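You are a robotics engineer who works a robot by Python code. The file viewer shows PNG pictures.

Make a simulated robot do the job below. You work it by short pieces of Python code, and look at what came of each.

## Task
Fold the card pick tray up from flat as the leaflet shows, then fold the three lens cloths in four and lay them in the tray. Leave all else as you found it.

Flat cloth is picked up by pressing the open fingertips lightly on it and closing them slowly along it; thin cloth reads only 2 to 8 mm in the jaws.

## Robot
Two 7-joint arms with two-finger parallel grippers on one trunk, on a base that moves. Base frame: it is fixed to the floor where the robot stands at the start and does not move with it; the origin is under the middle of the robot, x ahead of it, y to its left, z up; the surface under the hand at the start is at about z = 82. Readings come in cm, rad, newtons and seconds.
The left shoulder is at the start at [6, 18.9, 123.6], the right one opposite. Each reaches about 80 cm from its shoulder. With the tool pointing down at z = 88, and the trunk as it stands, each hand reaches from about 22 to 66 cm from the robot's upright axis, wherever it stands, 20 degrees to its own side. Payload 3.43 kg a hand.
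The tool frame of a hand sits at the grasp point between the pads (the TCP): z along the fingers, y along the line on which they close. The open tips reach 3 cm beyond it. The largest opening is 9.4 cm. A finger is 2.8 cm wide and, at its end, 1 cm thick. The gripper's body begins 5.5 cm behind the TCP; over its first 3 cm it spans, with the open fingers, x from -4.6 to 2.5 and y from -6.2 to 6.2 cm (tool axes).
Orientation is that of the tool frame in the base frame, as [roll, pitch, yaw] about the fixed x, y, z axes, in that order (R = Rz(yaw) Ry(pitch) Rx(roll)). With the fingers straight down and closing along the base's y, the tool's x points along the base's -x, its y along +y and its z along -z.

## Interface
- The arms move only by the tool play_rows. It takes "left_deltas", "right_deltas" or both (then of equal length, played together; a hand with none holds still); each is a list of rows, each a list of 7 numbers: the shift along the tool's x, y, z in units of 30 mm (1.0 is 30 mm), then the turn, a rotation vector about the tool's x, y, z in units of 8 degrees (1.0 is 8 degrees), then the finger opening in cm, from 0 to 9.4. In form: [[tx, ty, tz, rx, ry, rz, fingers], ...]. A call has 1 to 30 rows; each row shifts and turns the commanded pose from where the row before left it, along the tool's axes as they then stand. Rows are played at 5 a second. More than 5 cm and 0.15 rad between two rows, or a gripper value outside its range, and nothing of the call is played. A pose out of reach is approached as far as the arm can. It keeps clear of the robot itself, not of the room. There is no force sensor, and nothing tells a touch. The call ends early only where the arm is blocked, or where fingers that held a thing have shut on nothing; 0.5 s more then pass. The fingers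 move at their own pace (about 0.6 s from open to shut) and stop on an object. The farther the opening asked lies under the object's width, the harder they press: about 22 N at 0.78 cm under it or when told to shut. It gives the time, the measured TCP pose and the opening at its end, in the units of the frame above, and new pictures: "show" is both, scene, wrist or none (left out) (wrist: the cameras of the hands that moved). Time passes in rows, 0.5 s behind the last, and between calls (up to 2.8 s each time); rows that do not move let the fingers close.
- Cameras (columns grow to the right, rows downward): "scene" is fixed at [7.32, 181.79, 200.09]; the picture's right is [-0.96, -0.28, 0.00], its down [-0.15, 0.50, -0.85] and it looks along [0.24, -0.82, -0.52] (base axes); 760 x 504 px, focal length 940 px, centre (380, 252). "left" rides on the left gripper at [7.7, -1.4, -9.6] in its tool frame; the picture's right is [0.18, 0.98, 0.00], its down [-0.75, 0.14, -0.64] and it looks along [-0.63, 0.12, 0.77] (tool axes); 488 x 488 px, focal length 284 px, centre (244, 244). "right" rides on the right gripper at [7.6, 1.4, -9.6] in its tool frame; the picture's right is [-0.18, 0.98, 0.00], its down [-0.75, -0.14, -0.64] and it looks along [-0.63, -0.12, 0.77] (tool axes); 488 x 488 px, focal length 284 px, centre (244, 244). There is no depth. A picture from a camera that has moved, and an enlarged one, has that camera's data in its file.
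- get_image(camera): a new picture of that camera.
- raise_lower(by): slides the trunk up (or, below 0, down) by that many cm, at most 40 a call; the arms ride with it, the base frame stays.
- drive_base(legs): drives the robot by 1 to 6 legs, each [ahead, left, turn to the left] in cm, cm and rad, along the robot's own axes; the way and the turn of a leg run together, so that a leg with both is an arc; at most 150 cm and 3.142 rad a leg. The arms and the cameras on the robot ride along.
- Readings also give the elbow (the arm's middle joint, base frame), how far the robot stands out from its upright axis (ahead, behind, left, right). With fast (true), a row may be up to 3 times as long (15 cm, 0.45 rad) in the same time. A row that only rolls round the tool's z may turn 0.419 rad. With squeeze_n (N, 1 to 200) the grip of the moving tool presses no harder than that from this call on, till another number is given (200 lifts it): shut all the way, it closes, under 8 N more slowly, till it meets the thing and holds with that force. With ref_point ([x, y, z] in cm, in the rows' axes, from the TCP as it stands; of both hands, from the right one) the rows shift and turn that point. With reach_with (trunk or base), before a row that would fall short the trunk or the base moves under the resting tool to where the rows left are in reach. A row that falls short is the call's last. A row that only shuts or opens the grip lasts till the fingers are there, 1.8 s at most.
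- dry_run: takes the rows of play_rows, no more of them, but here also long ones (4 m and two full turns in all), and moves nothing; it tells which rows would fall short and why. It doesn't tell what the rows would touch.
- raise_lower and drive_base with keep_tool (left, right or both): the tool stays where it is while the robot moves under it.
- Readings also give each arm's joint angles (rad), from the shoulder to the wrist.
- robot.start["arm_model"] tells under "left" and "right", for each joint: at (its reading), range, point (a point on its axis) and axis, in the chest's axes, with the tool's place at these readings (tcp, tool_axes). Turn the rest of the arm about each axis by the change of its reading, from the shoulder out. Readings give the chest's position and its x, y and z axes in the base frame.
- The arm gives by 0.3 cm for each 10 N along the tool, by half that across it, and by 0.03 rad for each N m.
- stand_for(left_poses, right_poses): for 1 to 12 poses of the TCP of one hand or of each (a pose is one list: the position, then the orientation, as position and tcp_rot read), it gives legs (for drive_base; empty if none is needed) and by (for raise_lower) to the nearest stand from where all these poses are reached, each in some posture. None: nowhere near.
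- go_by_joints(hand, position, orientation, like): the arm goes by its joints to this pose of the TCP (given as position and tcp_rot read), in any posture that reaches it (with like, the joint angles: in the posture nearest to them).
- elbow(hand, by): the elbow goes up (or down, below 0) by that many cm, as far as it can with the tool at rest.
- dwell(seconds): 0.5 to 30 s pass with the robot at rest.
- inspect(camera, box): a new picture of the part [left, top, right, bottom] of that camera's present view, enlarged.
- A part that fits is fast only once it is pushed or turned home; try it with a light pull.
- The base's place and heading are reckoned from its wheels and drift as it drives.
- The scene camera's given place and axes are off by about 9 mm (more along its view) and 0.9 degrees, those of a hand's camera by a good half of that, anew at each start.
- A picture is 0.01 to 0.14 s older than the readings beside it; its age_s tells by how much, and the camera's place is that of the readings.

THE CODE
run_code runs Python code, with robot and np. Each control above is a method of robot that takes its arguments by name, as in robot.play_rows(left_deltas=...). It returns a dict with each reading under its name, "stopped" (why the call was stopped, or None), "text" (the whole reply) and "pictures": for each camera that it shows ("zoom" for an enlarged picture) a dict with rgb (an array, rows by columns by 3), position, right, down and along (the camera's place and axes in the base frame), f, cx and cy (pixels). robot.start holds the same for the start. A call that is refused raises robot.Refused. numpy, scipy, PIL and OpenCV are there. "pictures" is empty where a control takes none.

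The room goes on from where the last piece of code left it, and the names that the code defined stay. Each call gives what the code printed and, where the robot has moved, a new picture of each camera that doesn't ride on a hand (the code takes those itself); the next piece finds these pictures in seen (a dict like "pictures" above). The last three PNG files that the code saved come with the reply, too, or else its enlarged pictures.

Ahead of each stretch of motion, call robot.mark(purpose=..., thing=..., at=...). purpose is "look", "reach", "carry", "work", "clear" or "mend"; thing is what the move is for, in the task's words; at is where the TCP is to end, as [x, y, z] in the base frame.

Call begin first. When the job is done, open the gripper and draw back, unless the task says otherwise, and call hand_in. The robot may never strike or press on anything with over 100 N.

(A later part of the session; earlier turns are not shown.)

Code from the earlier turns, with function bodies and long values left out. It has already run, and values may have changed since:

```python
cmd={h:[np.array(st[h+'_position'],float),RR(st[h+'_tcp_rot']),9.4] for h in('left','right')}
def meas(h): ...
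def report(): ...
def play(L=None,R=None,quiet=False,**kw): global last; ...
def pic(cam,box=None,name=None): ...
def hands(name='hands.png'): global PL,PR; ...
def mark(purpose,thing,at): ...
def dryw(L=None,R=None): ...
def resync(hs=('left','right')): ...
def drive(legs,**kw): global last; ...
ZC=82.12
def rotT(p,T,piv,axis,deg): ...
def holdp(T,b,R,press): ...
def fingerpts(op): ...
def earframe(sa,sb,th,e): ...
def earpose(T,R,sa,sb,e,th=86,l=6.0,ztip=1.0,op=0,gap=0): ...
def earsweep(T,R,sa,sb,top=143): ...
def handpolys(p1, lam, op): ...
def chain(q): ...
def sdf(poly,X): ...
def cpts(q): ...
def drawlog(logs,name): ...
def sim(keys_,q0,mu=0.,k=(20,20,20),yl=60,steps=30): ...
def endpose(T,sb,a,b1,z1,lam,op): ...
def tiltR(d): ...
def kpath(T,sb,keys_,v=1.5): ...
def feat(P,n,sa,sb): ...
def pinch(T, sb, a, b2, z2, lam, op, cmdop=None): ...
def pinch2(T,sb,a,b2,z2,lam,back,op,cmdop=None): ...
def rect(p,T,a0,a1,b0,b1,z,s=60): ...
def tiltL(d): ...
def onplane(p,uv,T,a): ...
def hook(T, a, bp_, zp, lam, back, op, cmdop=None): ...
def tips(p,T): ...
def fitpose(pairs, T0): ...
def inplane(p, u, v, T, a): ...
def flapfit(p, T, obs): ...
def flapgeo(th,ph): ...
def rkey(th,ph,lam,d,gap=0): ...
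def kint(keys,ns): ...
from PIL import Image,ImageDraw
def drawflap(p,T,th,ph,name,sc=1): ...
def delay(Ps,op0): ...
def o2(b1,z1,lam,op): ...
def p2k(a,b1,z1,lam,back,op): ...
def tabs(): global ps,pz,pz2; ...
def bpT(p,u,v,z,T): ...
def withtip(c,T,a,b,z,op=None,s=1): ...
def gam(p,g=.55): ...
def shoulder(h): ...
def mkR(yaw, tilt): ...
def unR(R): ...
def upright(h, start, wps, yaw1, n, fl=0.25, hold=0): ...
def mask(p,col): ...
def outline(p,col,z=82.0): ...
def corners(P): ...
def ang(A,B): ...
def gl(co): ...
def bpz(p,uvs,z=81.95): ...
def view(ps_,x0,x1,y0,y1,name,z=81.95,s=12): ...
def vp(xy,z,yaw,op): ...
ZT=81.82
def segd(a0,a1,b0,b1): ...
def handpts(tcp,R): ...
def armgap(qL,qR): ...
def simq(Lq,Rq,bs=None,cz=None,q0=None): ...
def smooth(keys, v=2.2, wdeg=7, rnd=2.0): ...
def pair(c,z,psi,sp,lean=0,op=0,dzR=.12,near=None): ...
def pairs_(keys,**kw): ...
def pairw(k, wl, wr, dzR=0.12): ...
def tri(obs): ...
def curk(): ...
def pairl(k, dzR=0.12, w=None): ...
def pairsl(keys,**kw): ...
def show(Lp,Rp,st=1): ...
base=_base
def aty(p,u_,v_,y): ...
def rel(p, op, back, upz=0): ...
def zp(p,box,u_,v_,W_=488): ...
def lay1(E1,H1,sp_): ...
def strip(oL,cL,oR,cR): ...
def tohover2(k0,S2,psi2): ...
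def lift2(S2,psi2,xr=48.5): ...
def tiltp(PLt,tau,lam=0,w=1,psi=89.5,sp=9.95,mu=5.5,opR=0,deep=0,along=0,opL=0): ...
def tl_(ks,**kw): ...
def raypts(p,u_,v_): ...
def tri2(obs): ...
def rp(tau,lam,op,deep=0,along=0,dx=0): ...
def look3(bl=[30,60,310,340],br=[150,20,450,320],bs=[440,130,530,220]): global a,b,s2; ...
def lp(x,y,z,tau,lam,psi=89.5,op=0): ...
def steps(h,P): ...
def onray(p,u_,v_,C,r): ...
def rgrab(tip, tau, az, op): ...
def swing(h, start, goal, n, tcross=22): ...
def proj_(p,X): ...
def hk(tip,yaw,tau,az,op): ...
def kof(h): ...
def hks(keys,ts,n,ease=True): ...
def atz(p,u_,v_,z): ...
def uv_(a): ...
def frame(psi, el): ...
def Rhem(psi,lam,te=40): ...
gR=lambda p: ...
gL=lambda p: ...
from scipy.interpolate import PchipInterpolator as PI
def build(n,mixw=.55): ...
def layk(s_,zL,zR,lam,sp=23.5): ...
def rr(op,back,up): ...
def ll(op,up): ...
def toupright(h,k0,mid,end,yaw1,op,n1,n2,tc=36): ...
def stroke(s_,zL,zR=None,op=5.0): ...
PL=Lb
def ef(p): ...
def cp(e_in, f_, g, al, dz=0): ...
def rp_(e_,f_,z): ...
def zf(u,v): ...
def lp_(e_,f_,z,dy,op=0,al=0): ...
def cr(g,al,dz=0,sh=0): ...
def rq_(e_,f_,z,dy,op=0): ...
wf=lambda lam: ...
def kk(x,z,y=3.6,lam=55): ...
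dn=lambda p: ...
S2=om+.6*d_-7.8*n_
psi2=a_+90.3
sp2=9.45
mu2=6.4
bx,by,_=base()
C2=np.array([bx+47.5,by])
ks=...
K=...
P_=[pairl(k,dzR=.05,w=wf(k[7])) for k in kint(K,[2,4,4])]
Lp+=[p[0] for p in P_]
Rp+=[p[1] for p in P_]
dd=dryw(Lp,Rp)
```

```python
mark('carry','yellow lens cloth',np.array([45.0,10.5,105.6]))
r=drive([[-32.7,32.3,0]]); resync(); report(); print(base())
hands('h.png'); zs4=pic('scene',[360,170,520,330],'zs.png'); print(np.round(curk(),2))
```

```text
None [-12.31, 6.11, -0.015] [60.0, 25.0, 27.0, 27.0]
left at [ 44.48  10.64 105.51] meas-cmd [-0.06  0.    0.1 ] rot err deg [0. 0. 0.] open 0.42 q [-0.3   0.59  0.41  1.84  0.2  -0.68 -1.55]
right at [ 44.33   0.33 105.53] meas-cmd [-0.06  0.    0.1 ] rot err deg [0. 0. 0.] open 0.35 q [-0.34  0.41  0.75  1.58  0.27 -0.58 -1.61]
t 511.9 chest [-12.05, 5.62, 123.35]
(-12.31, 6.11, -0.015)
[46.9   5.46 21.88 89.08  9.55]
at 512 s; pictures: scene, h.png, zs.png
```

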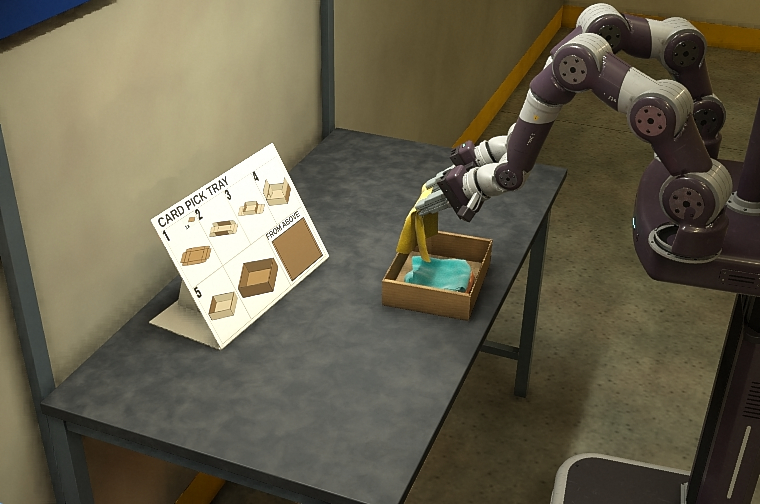

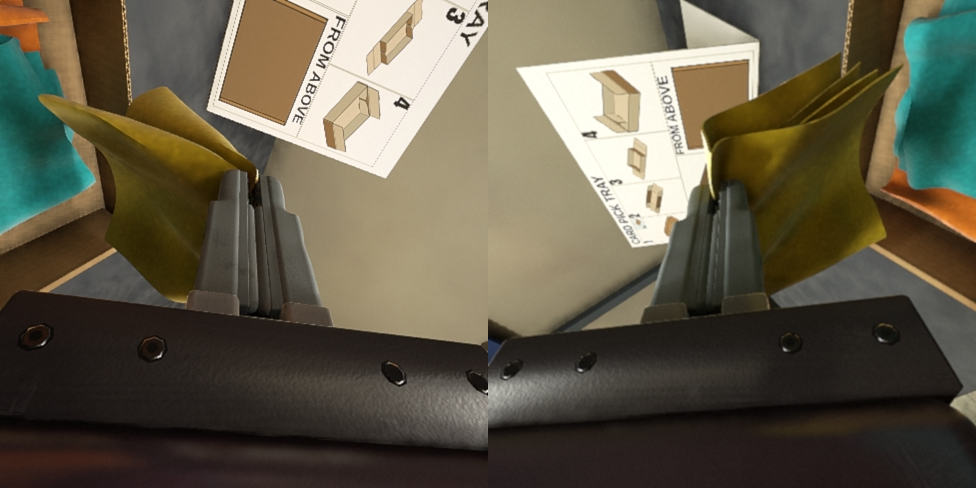

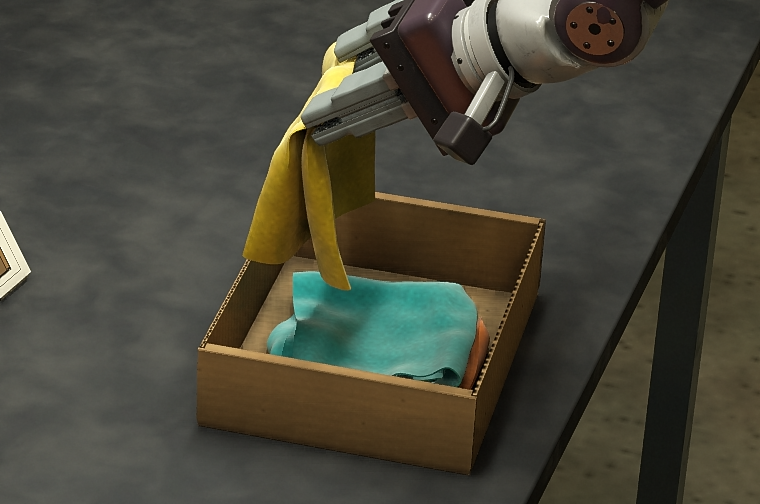

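```python
print('L far wall top',bpz(PL,[(124,5),(129,90)],ZT+6.6).round(1).tolist(),'foot',bpz(PL,[(69,5),(79,70)],ZC).round(1).tolist(),'side wall foot',bpz(PL,[(103,208),(5,252)],ZC).round(1).tolist(),'side top',bpz(PL,[(113,246),(35,288)],ZT+6.6).round(1).tolist())
print('R far wall top',bpz(PR,[(364,5),(356,50)],ZT+6.6).round(1).tolist(),'foot',bpz(PR,[(411,5),(395,100)],ZC).round(1).tolist(),'side wall foot',bpz(PR,[(385,196),(480,252)],ZC).round(1).tolist(),'side top',bpz(PR,[(385,245),(470,305)],ZT+6.6).round(1).tolist())
tl=meas('left')[0]+3*meas('left')[1][:,2]; print('tip in scene',proj_(zs4,tl),np.round(tl-[0,0,ZT],1))
print('closed near',tri2([(PL,38,96),(zs4,348+10,290)]),tri2([(PL,38,96),(PR,398,235)]),'closed far',tri2([(PL,163,86),(zs4,243+10,259)]))
print('open near',tri2([(PR,416,64),(PL,104,241)]),tri2([(PR,416,64),(zs4,375+10,207)]))
for y in (-2,-3): print([aty(PR,*uv,y).tolist() for uv in ((352,53),(373,61),(392,68),(416,64))])
```

```text
L far wall top [[52.5, 14.1], [52.2, 8.8]] foot [[52.3, 12.6], [52.0, 8.2]] side wall foot [[51.2, -7.4], [40.3, -6.9]] side top [[48.0, -6.9], [40.0, -6.3]]
R far wall top [[51.5, -4.1], [51.8, -1.5]] foot [[51.9, -2.7], [51.8, 4.4]] side wall foot [[50.8, 15.4], [39.9, 17.0]] side top [[46.3, 15.7], [37.6, 17.1]]
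tip in scene [314. 121.] [46.9 10.2 22. ]
closed near (array([43.54, 11.28, 10.04]), 0.54) (array([44.28, 10.81,  9.21]), 0.16) closed far (array([50.91, 11.17, 11.28]), 0.48)
open near (array([45.72, -2.  ,  9.43]), 0.09) (array([44.84, -2.01,  9.25]), 0.78)
[[50.5, -2.0, 8.73], [48.21, -2.0, 9.63], [46.48, -2.0, 10.29], [45.65, -2.0, 9.38]]
[[48.24, -3.0, 11.62], [46.31, -3.0, 12.38], [44.86, -3.0, 12.93], [44.15, -3.0, 12.17]]
at 512 s; pictures: none, as the robot has not moved
```

```python
def kk(x,z,y=5.6,lam=55): return (x,y,z,89,9.55,7.3,0,lam)
kc=curk(); k0=(kc[0],kc[1],kc[2],89.1,9.55,7.3,0,55)
K=np.array([k0,kk(52,21),kk(55.5,18.8),kk(56,16.8),kk(53.5,15.2),kk(49,13),kk(44.5,10.6)]); f_=PI([0,.2,.38,.5,.63,.81,1],K,axis=0)
n=14; ks=list(f_(np.arange(1,n+1)/n)); Lp,Rp=pairsl(ks,dzR=.05); dd=dryw(Lp,Rp); print(dd); show(Lp,Rp,2); print(np.round(ks,1)[:,[0,2]].tolist())
```

```text
every row is in reach
min gaps 6.7 3.0 5.5 ikerr 0.0
L [[0.19, -0.59], [0.18, -0.49], [0.17, -0.41], [0.17, -0.41], [0.16, -0.51], [0.17, -0.65], [0.18, -0.78]]
R [[0.25, -0.54], [0.25, -0.46], [0.24, -0.4], [0.23, -0.4], [0.22, -0.51], [0.21, -0.64], [0.21, -0.77]]
[[48.9, 21.7], [50.7, 21.4], [52.3, 20.9], [54.0, 20.1], [55.3, 19.1], [55.8, 18.0], [56.0, 16.8], [54.9, 15.9], [53.2, 15.0], [51.5, 14.2], [49.6, 13.3], [47.9, 12.4], [46.2, 11.5], [44.5, 10.6]]
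at 514 s; pictures: scene
```

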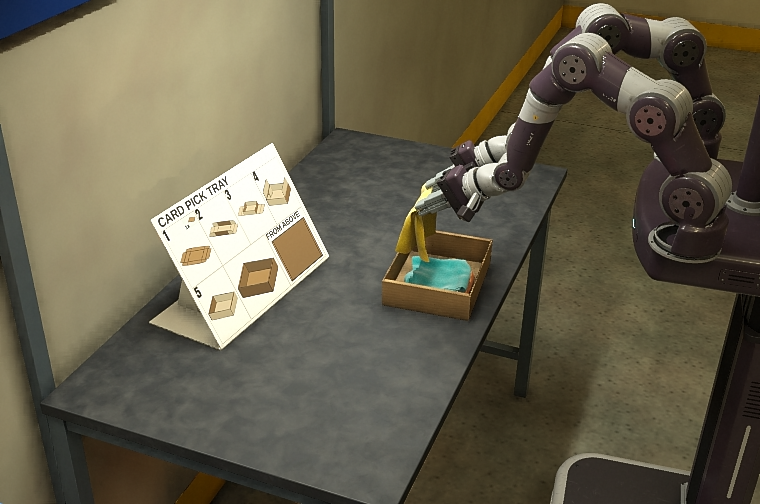

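```python
K=np.array([k0,kk(52.3,21.6),kk(56.4,20),kk(57,17.3),kk(54,15.3),kk(49,13),kk(44.5,10.6)]); f_=PI([0,.18,.36,.5,.63,.81,1],K,axis=0)
n=14; ks=list(f_(np.arange(1,n+1)/n)); Lp,Rp=pairsl(ks,dzR=.05); dd=dryw(Lp,Rp); print(dd)
if 'every row' in dd:
    mark('carry','yellow lens cloth',Lp[-1][0]); play(Lp,Rp); hands('h.png'); zs4=pic('scene',[360,200,500,310],'zs.png')
```

```text
every row is in reach
left at [42.   10.96 94.29] meas-cmd [-0.15  0.16  0.16] rot err deg [-0.01 -0.05 -0.1 ] open 0.42 q [-0.31  0.86  0.54  1.69  0.16 -0.92 -1.49]
right at [41.84  0.56 94.35] meas-cmd [-0.13  0.07  0.17] rot err deg [ 0.12 -0.04  0.32] open 0.35 q [-0.36  0.69  0.86  1.43  0.23 -0.82 -1.52]
t 517.3 chest [-12.15, 5.75, 123.35]
at 518 s; pictures: scene, h.png, zs.png
```

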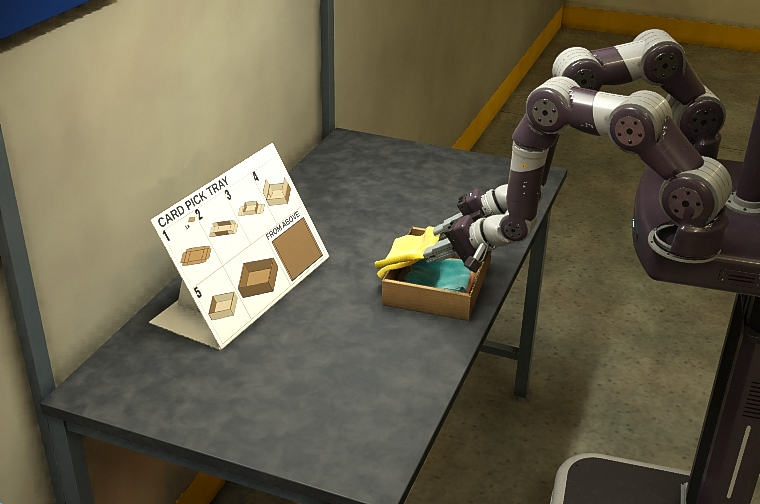

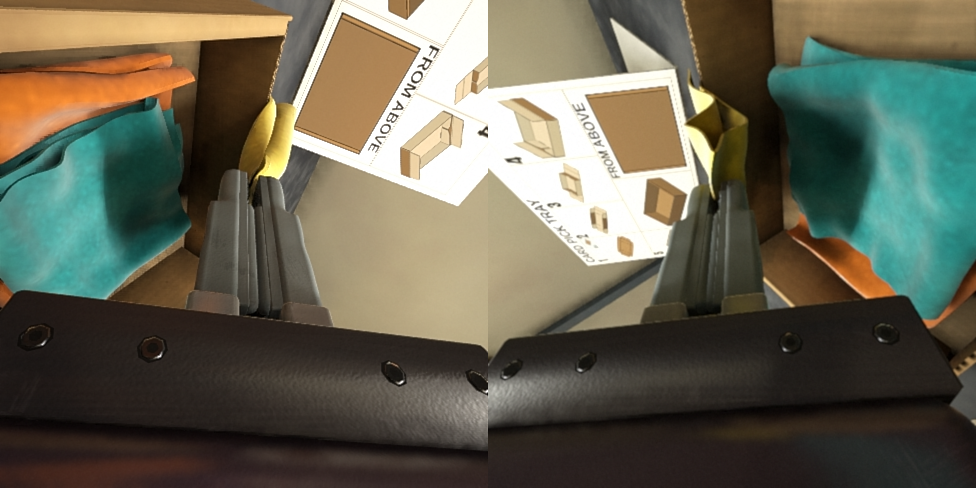

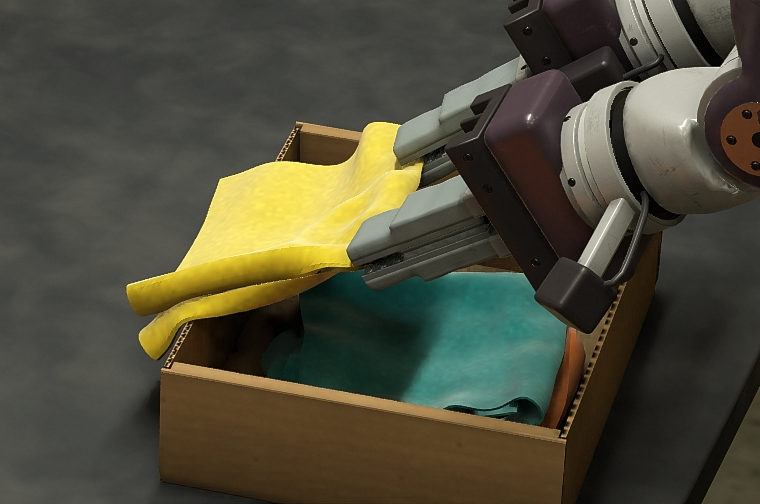

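```python
ks=kint(np.array([ks[-1],kk(40.5,8.3),kk(38.4,7.1)]),[3,2]); Lp,Rp=pairsl(ks,dzR=.05); dd=dryw(Lp,Rp); print(dd)
if 'every row' in dd:
    mark('carry','yellow lens cloth',Lp[-1][0]); play(Lp,Rp); hands('h.png'); zs4=pic('scene',[370,205,500,310],'zs.png')
```

```text
every row is in reach
left at [35.85 10.91 90.8 ] meas-cmd [-0.2   0.11  0.17] rot err deg [-0.01 -0.05 -0.1 ] open 0.42 q [-0.39  0.91  0.66  1.74  0.21 -1.13 -1.44]
right at [35.67  0.48 90.84] meas-cmd [-0.2  -0.01  0.16] rot err deg [ 0.14 -0.21  0.2 ] open 0.35 q [-0.43  0.72  0.98  1.49  0.27 -1.02 -1.46]
t 518.9 chest [-12.19, 5.76, 123.36]
at 519 s; pictures: scene, h.png, zs.png
```

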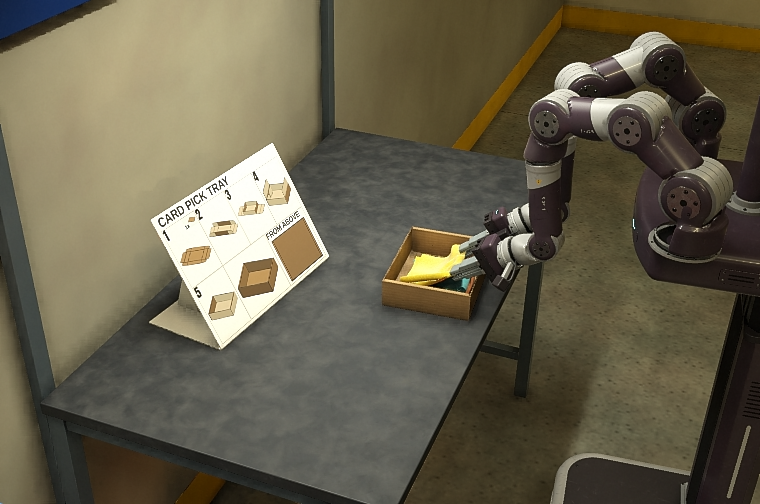

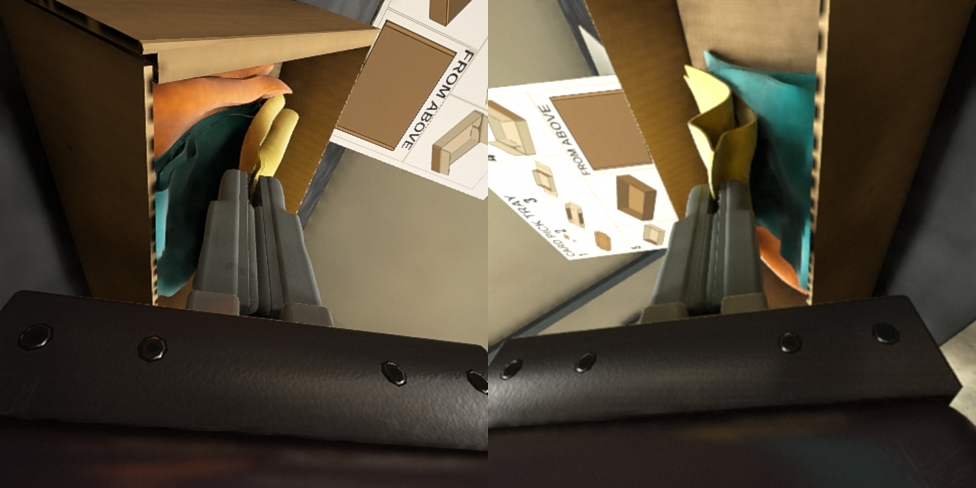

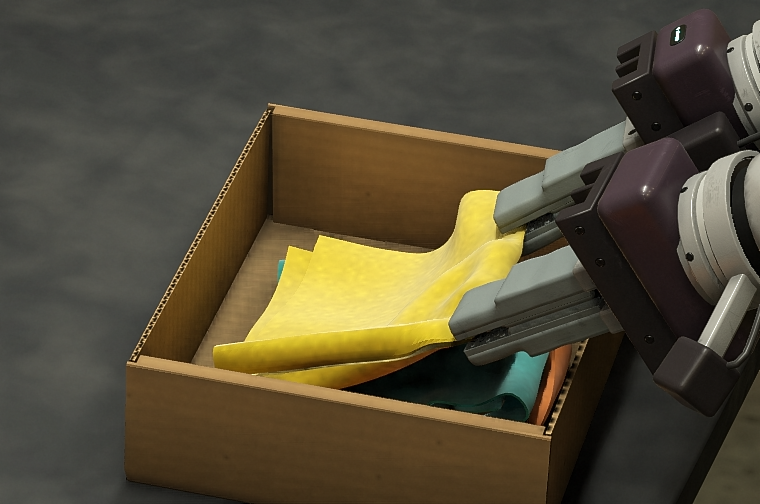

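```python
ks=kint(np.array([ks[-1],kk(37.9,6.3)]),[1]); Lp,Rp=pairsl(ks,dzR=.05)
st_=[(1.6,.1,.1),(2.8,.4,.15),(3.0,1.6,.3),(3.0,3.2,.5),(3.0,4.4,1.0)]
L2=[rel(Lp[-1],*s) for s in st_]; R2=[rel(Rp[-1],*s) for s in st_]
dd=dryw(Lp+L2,Rp+R2); print(dd)
if 'every row' in dd:
    mark('clear','yellow lens cloth',L2[-1][0]); play(Lp+L2,Rp+R2); hands('h.png'); zs4=pic('scene',[370,205,500,310],'zs.png')
    za=pic('left',[135,20,335,220]); zb=pic('right',[170,40,360,230]); Image.fromarray((255*(np.hstack([za['rgb'],zb['rgb']])/255.)**1.4).astype(np.uint8)).save('z.png')
```

```text
every row is in reach
left at [32.48 11.54 94.6 ] meas-cmd [-0.25  0.13  0.21] rot err deg [ 0.01  0.12 -0.11] open 2.83 q [-0.41  0.74  0.71  1.92  0.23 -1.19 -1.42]
right at [32.32  0.01 94.62] meas-cmd [-0.21  0.03  0.18] rot err deg [-0.01  0.12  0.22] open 2.83 q [-0.47  0.54  1.03  1.68  0.29 -1.06 -1.45]
t 520.7 chest [-12.26, 5.74, 123.36]
at 521 s; pictures: scene, h.png, zs.png, z.png
```

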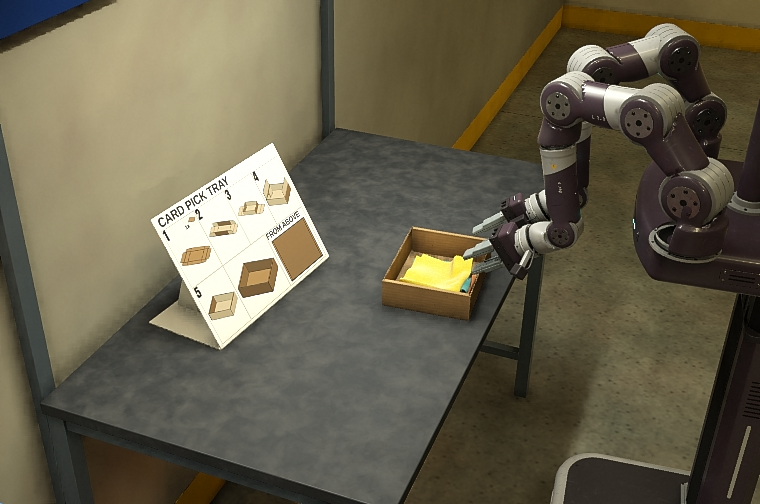

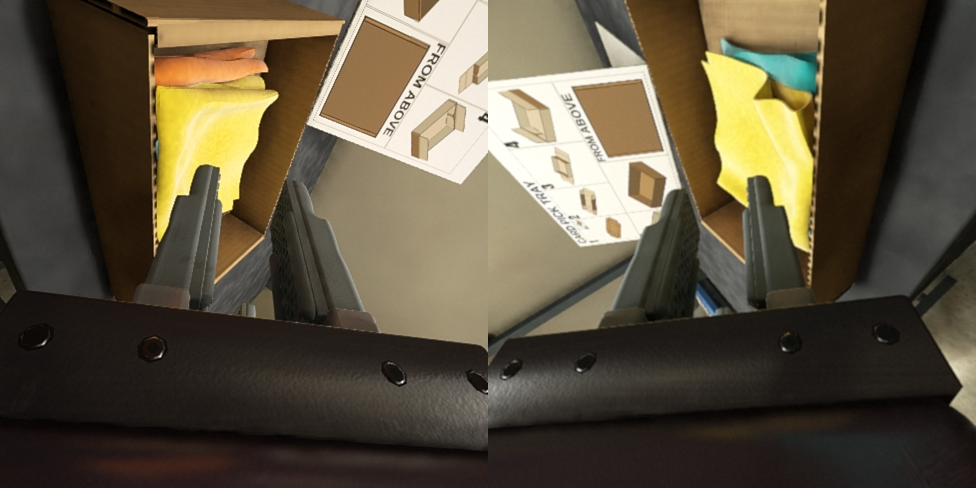

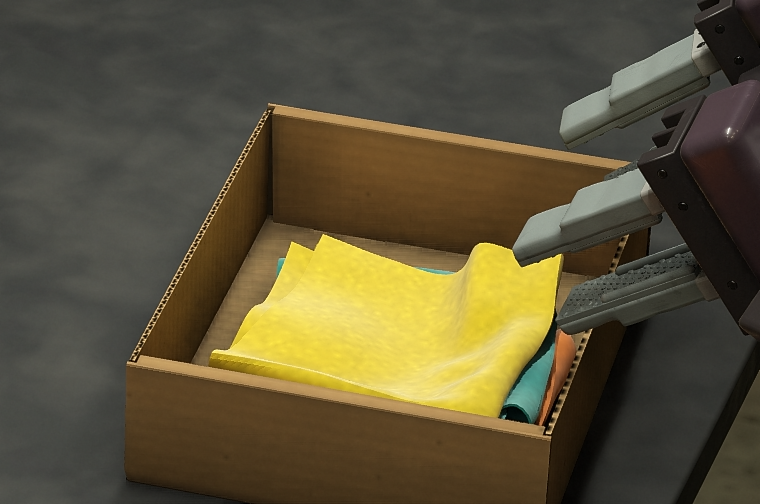

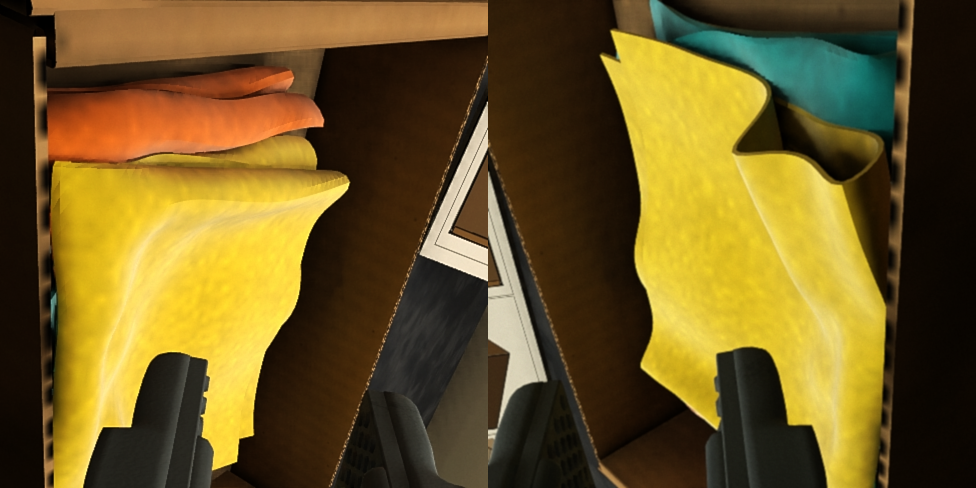

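```python
R_=meas('right')[1]; yv=R_[:,1]*np.sign(R_[2,1]); tp=meas('right')[0]+3*R_[:,2]
print('right upper tip in scene',[proj_(zs4,tp+1.42*yv+s*1.4*R_[:,0]) for s in (-1,1)])
print('hump',tri2([(zb,250,153),(zs4,480+14,243)]),'fold',tri2([(zb,352,182),(zs4,545+14,262)]),tri2([(zb,392,140),(zs4,562+14,256)]))
print('corners top',tri2([(zb,113,55),(zs4,323+14,235)]),'next',tri2([(zb,124,31),(zs4,291+14,241)]))
print('closed top corner',tri2([(za,349,182),(zs4,212+14,351)]),tri2([(za,349,182),(zb,153,368)]))
for z in (3.5,4.5): print(z,bpz(zb,[(113,55),(124,31)],ZT+z).round(1).tolist())
```

```text
right upper tip in scene [array([580., 151.]), array([586., 125.])]
hump (array([39.73, -1.62,  4.46]), 0.06) fold (array([36.49, -1.44,  4.13]), 0.04) (array([35.73, -2.41,  3.9 ]), 0.2)
corners top (array([47.79, -2.61,  3.05]), 0.14) next (array([49.32, -2.89,  1.92]), 0.16)
closed top corner (array([49.91, 10.39,  3.75]), 0.01) (array([50.29, 10.24,  3.55]), 0.02)
3.5 [[47.2, -2.8], [46.2, -3.5]]
4.5 [[45.4, -3.3], [44.5, -3.9]]
at 521 s; pictures: none, as the robot has not moved
```

```python
hl=[np.array([37.5,21,104.]),None,8.0]; hr=[np.array([37.5,-11,104.]),None,8.0]
Lp=upright('left',cmd['left'],[hl],-90,12,fl=.3); Rp=upright('right',cmd['right'],[hr],90,12,fl=.3)
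dd=dryw(Lp,Rp); print(dd,steps('left',Lp),steps('right',Rp)); show(Lp,Rp,2)
print([np.round(p[0]+3*p[1][:,2]-[0,0,ZT],1).tolist() for p in Rp[:5]])
if 'every row' in dd:
    mark('clear','yellow lens cloth',Lp[-1][0]); play(Lp,Rp); hands('h.png'); zs4=pic('scene',[370,205,500,325],'zs.png')
```

```text
every row is in reach (0.098, np.float64(1.31)) (0.098, np.float64(1.4))
min gaps 7.5 5.4 8.2 ikerr 0.0
L [[0.17, -1.17], [0.04, -0.99], [-0.0, -0.6], [-0.0, -0.2], [0.0, 0.19], [0.0, 0.57]]
R [[0.2, -1.09], [0.05, -0.95], [-0.0, -0.58], [-0.0, -0.18], [0.0, 0.2], [0.0, 0.58]]
[[35.2, -0.1, 11.3], [35.6, -1.0, 12.2], [35.9, -2.0, 12.9], [36.2, -3.0, 13.5], [36.4, -4.1, 14.2]]
left at [ 37.27  21.04 104.07] meas-cmd [-0.23  0.04  0.07] rot err deg [-0.11  0.02 -0.16] open 8.03 q [-0.07  0.68  0.14  1.66  0.    0.66 -1.5 ]
right at [ 37.42 -10.88 104.21] meas-cmd [-0.08  0.12  0.21] rot err deg [ 0.   -0.09  0.33] open 7.82 q [-0.07  0.64  0.24  1.57  0.    0.69 -1.52]
t 524.6 chest [-12.16, 5.75, 123.36]
at 525 s; pictures: scene, h.png, zs.png
```

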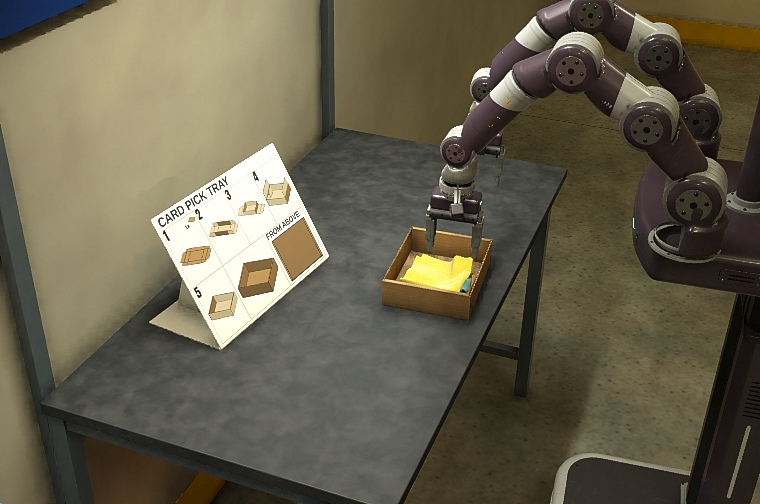

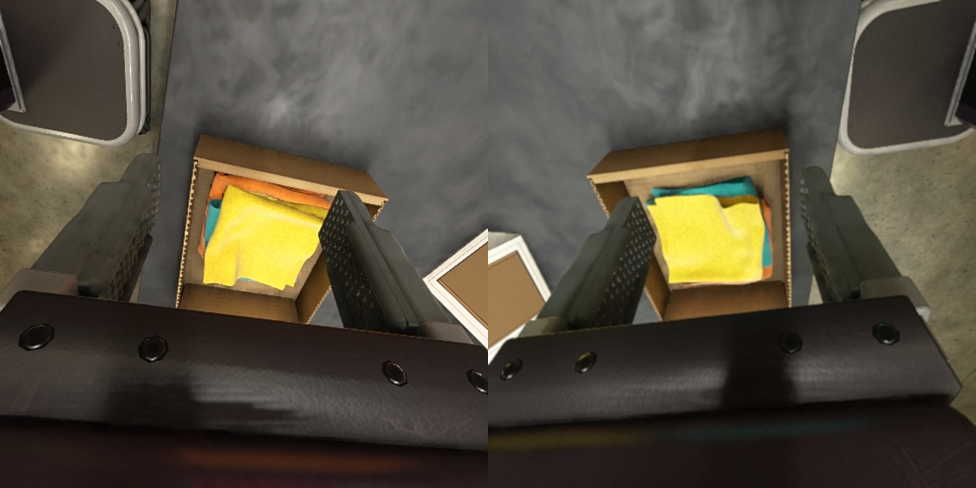

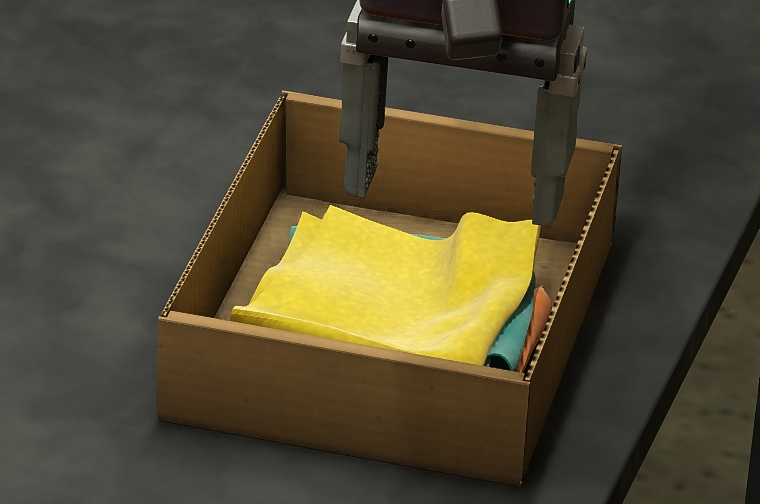

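```python
za=pic('left',[170,125,390,345]); zb=pic('right',[90,115,320,345])
Image.fromarray((255*(np.hstack([za['rgb'],zb['rgb']])/255.)**1.25).astype(np.uint8)).save('z.png')
zc=pic('right',[150,165,290,305]); zd=pic('left',[195,165,335,305])
Image.fromarray((255*(np.hstack([zd['rgb'],zc['rgb']])/255.)**1.8).astype(np.uint8)).save('z2.png')
ps=pic('scene'); s0=robot.start['pictures']['scene']['rgb']
Image.fromarray(np.vstack([s0,ps['rgb']]).astype(np.uint8)).save('cmp.png')
```

```text
at 525 s; pictures: z.png, z2.png, cmp.png
```

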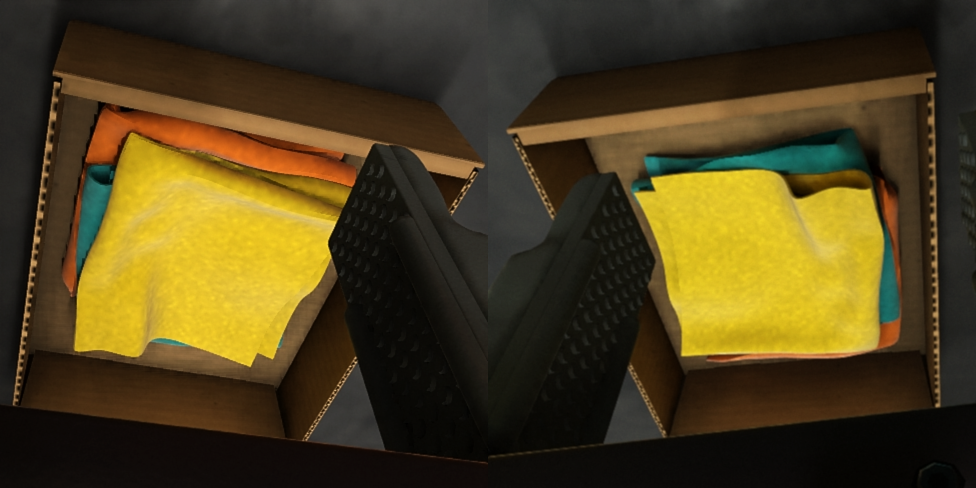

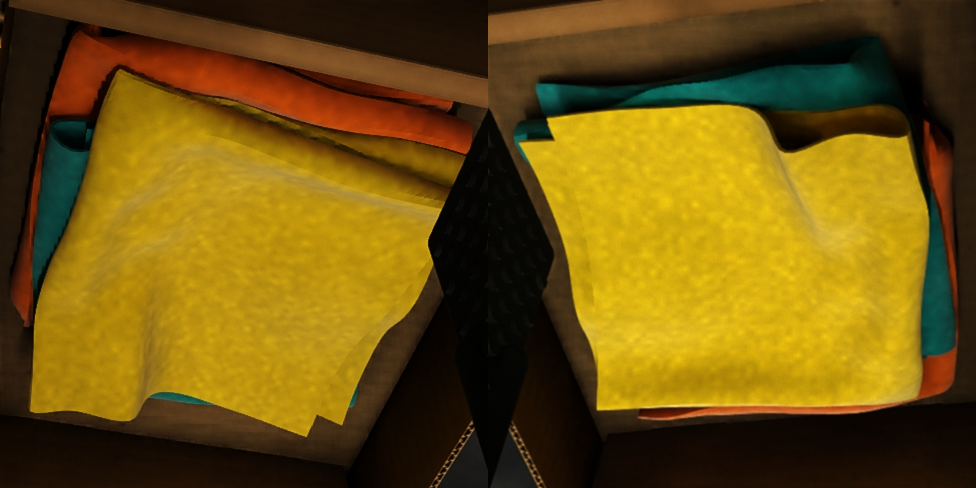

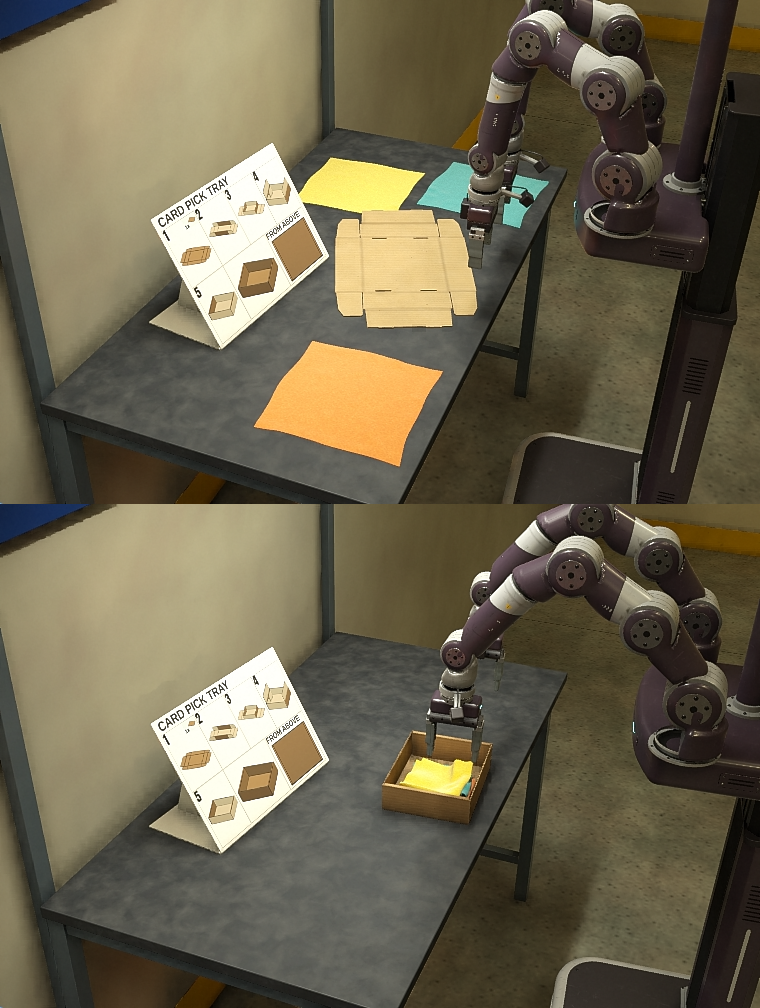

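```python
p0=dict(ps); p0['rgb']=s0
c0=bpz(p0,[(362,235),(440,238),(448,291),(363,288)],82.1); print(np.round(c0,1).tolist(),'centre',np.round(c0.mean(0),1))
print('now',bpz(ps,[(383,305),(470,320)],81.85).round(1).tolist(),bpz(ps,[(413,228),(492,239),(471,296),(382,280)],ZT+6.5).round(1).tolist(),bpz(ps,[(413,228),(492,239),(471,296),(382,280)],ZT+6.5).mean(0).round(1))
Image.fromarray(s0).crop((320,195,500,340)).resize((900,725),Image.LANCZOS).save('s0.png')
```

```text
[[66.0, -10.7], [47.2, -15.2], [40.1, 7.3], [58.8, 11.9]] centre [53.  -1.7]
now [[52.7, 16.7], [33.1, 16.5]] [[52.3, -7.4], [33.3, -8.1], [33.3, 16.9], [53.0, 16.6]] [43.   4.5]
at 525 s; pictures: s0.png
```

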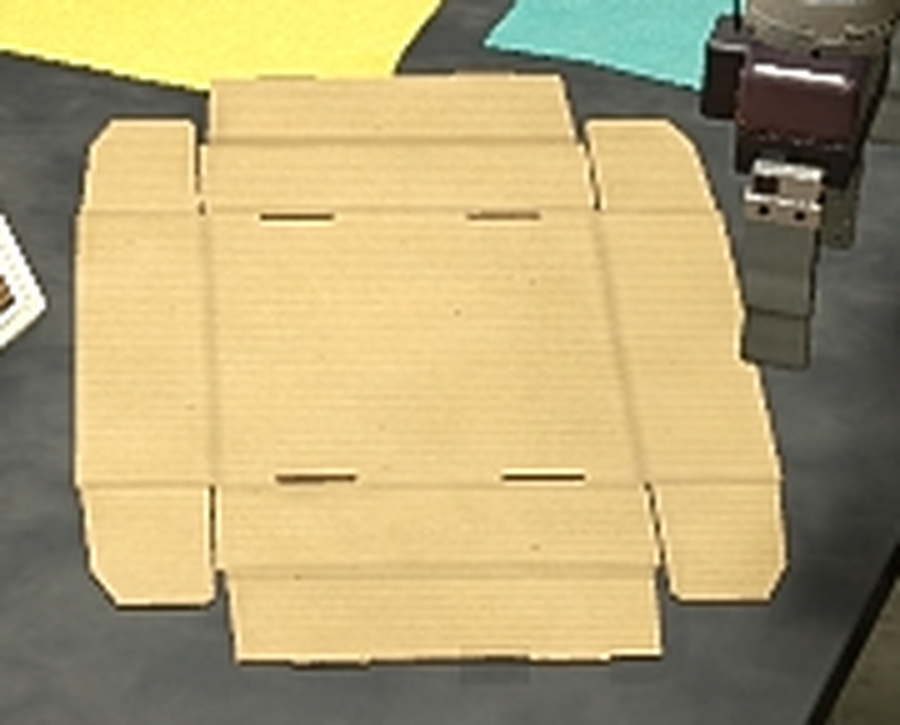

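Request:
hand_in()

```text
Handed in.
```

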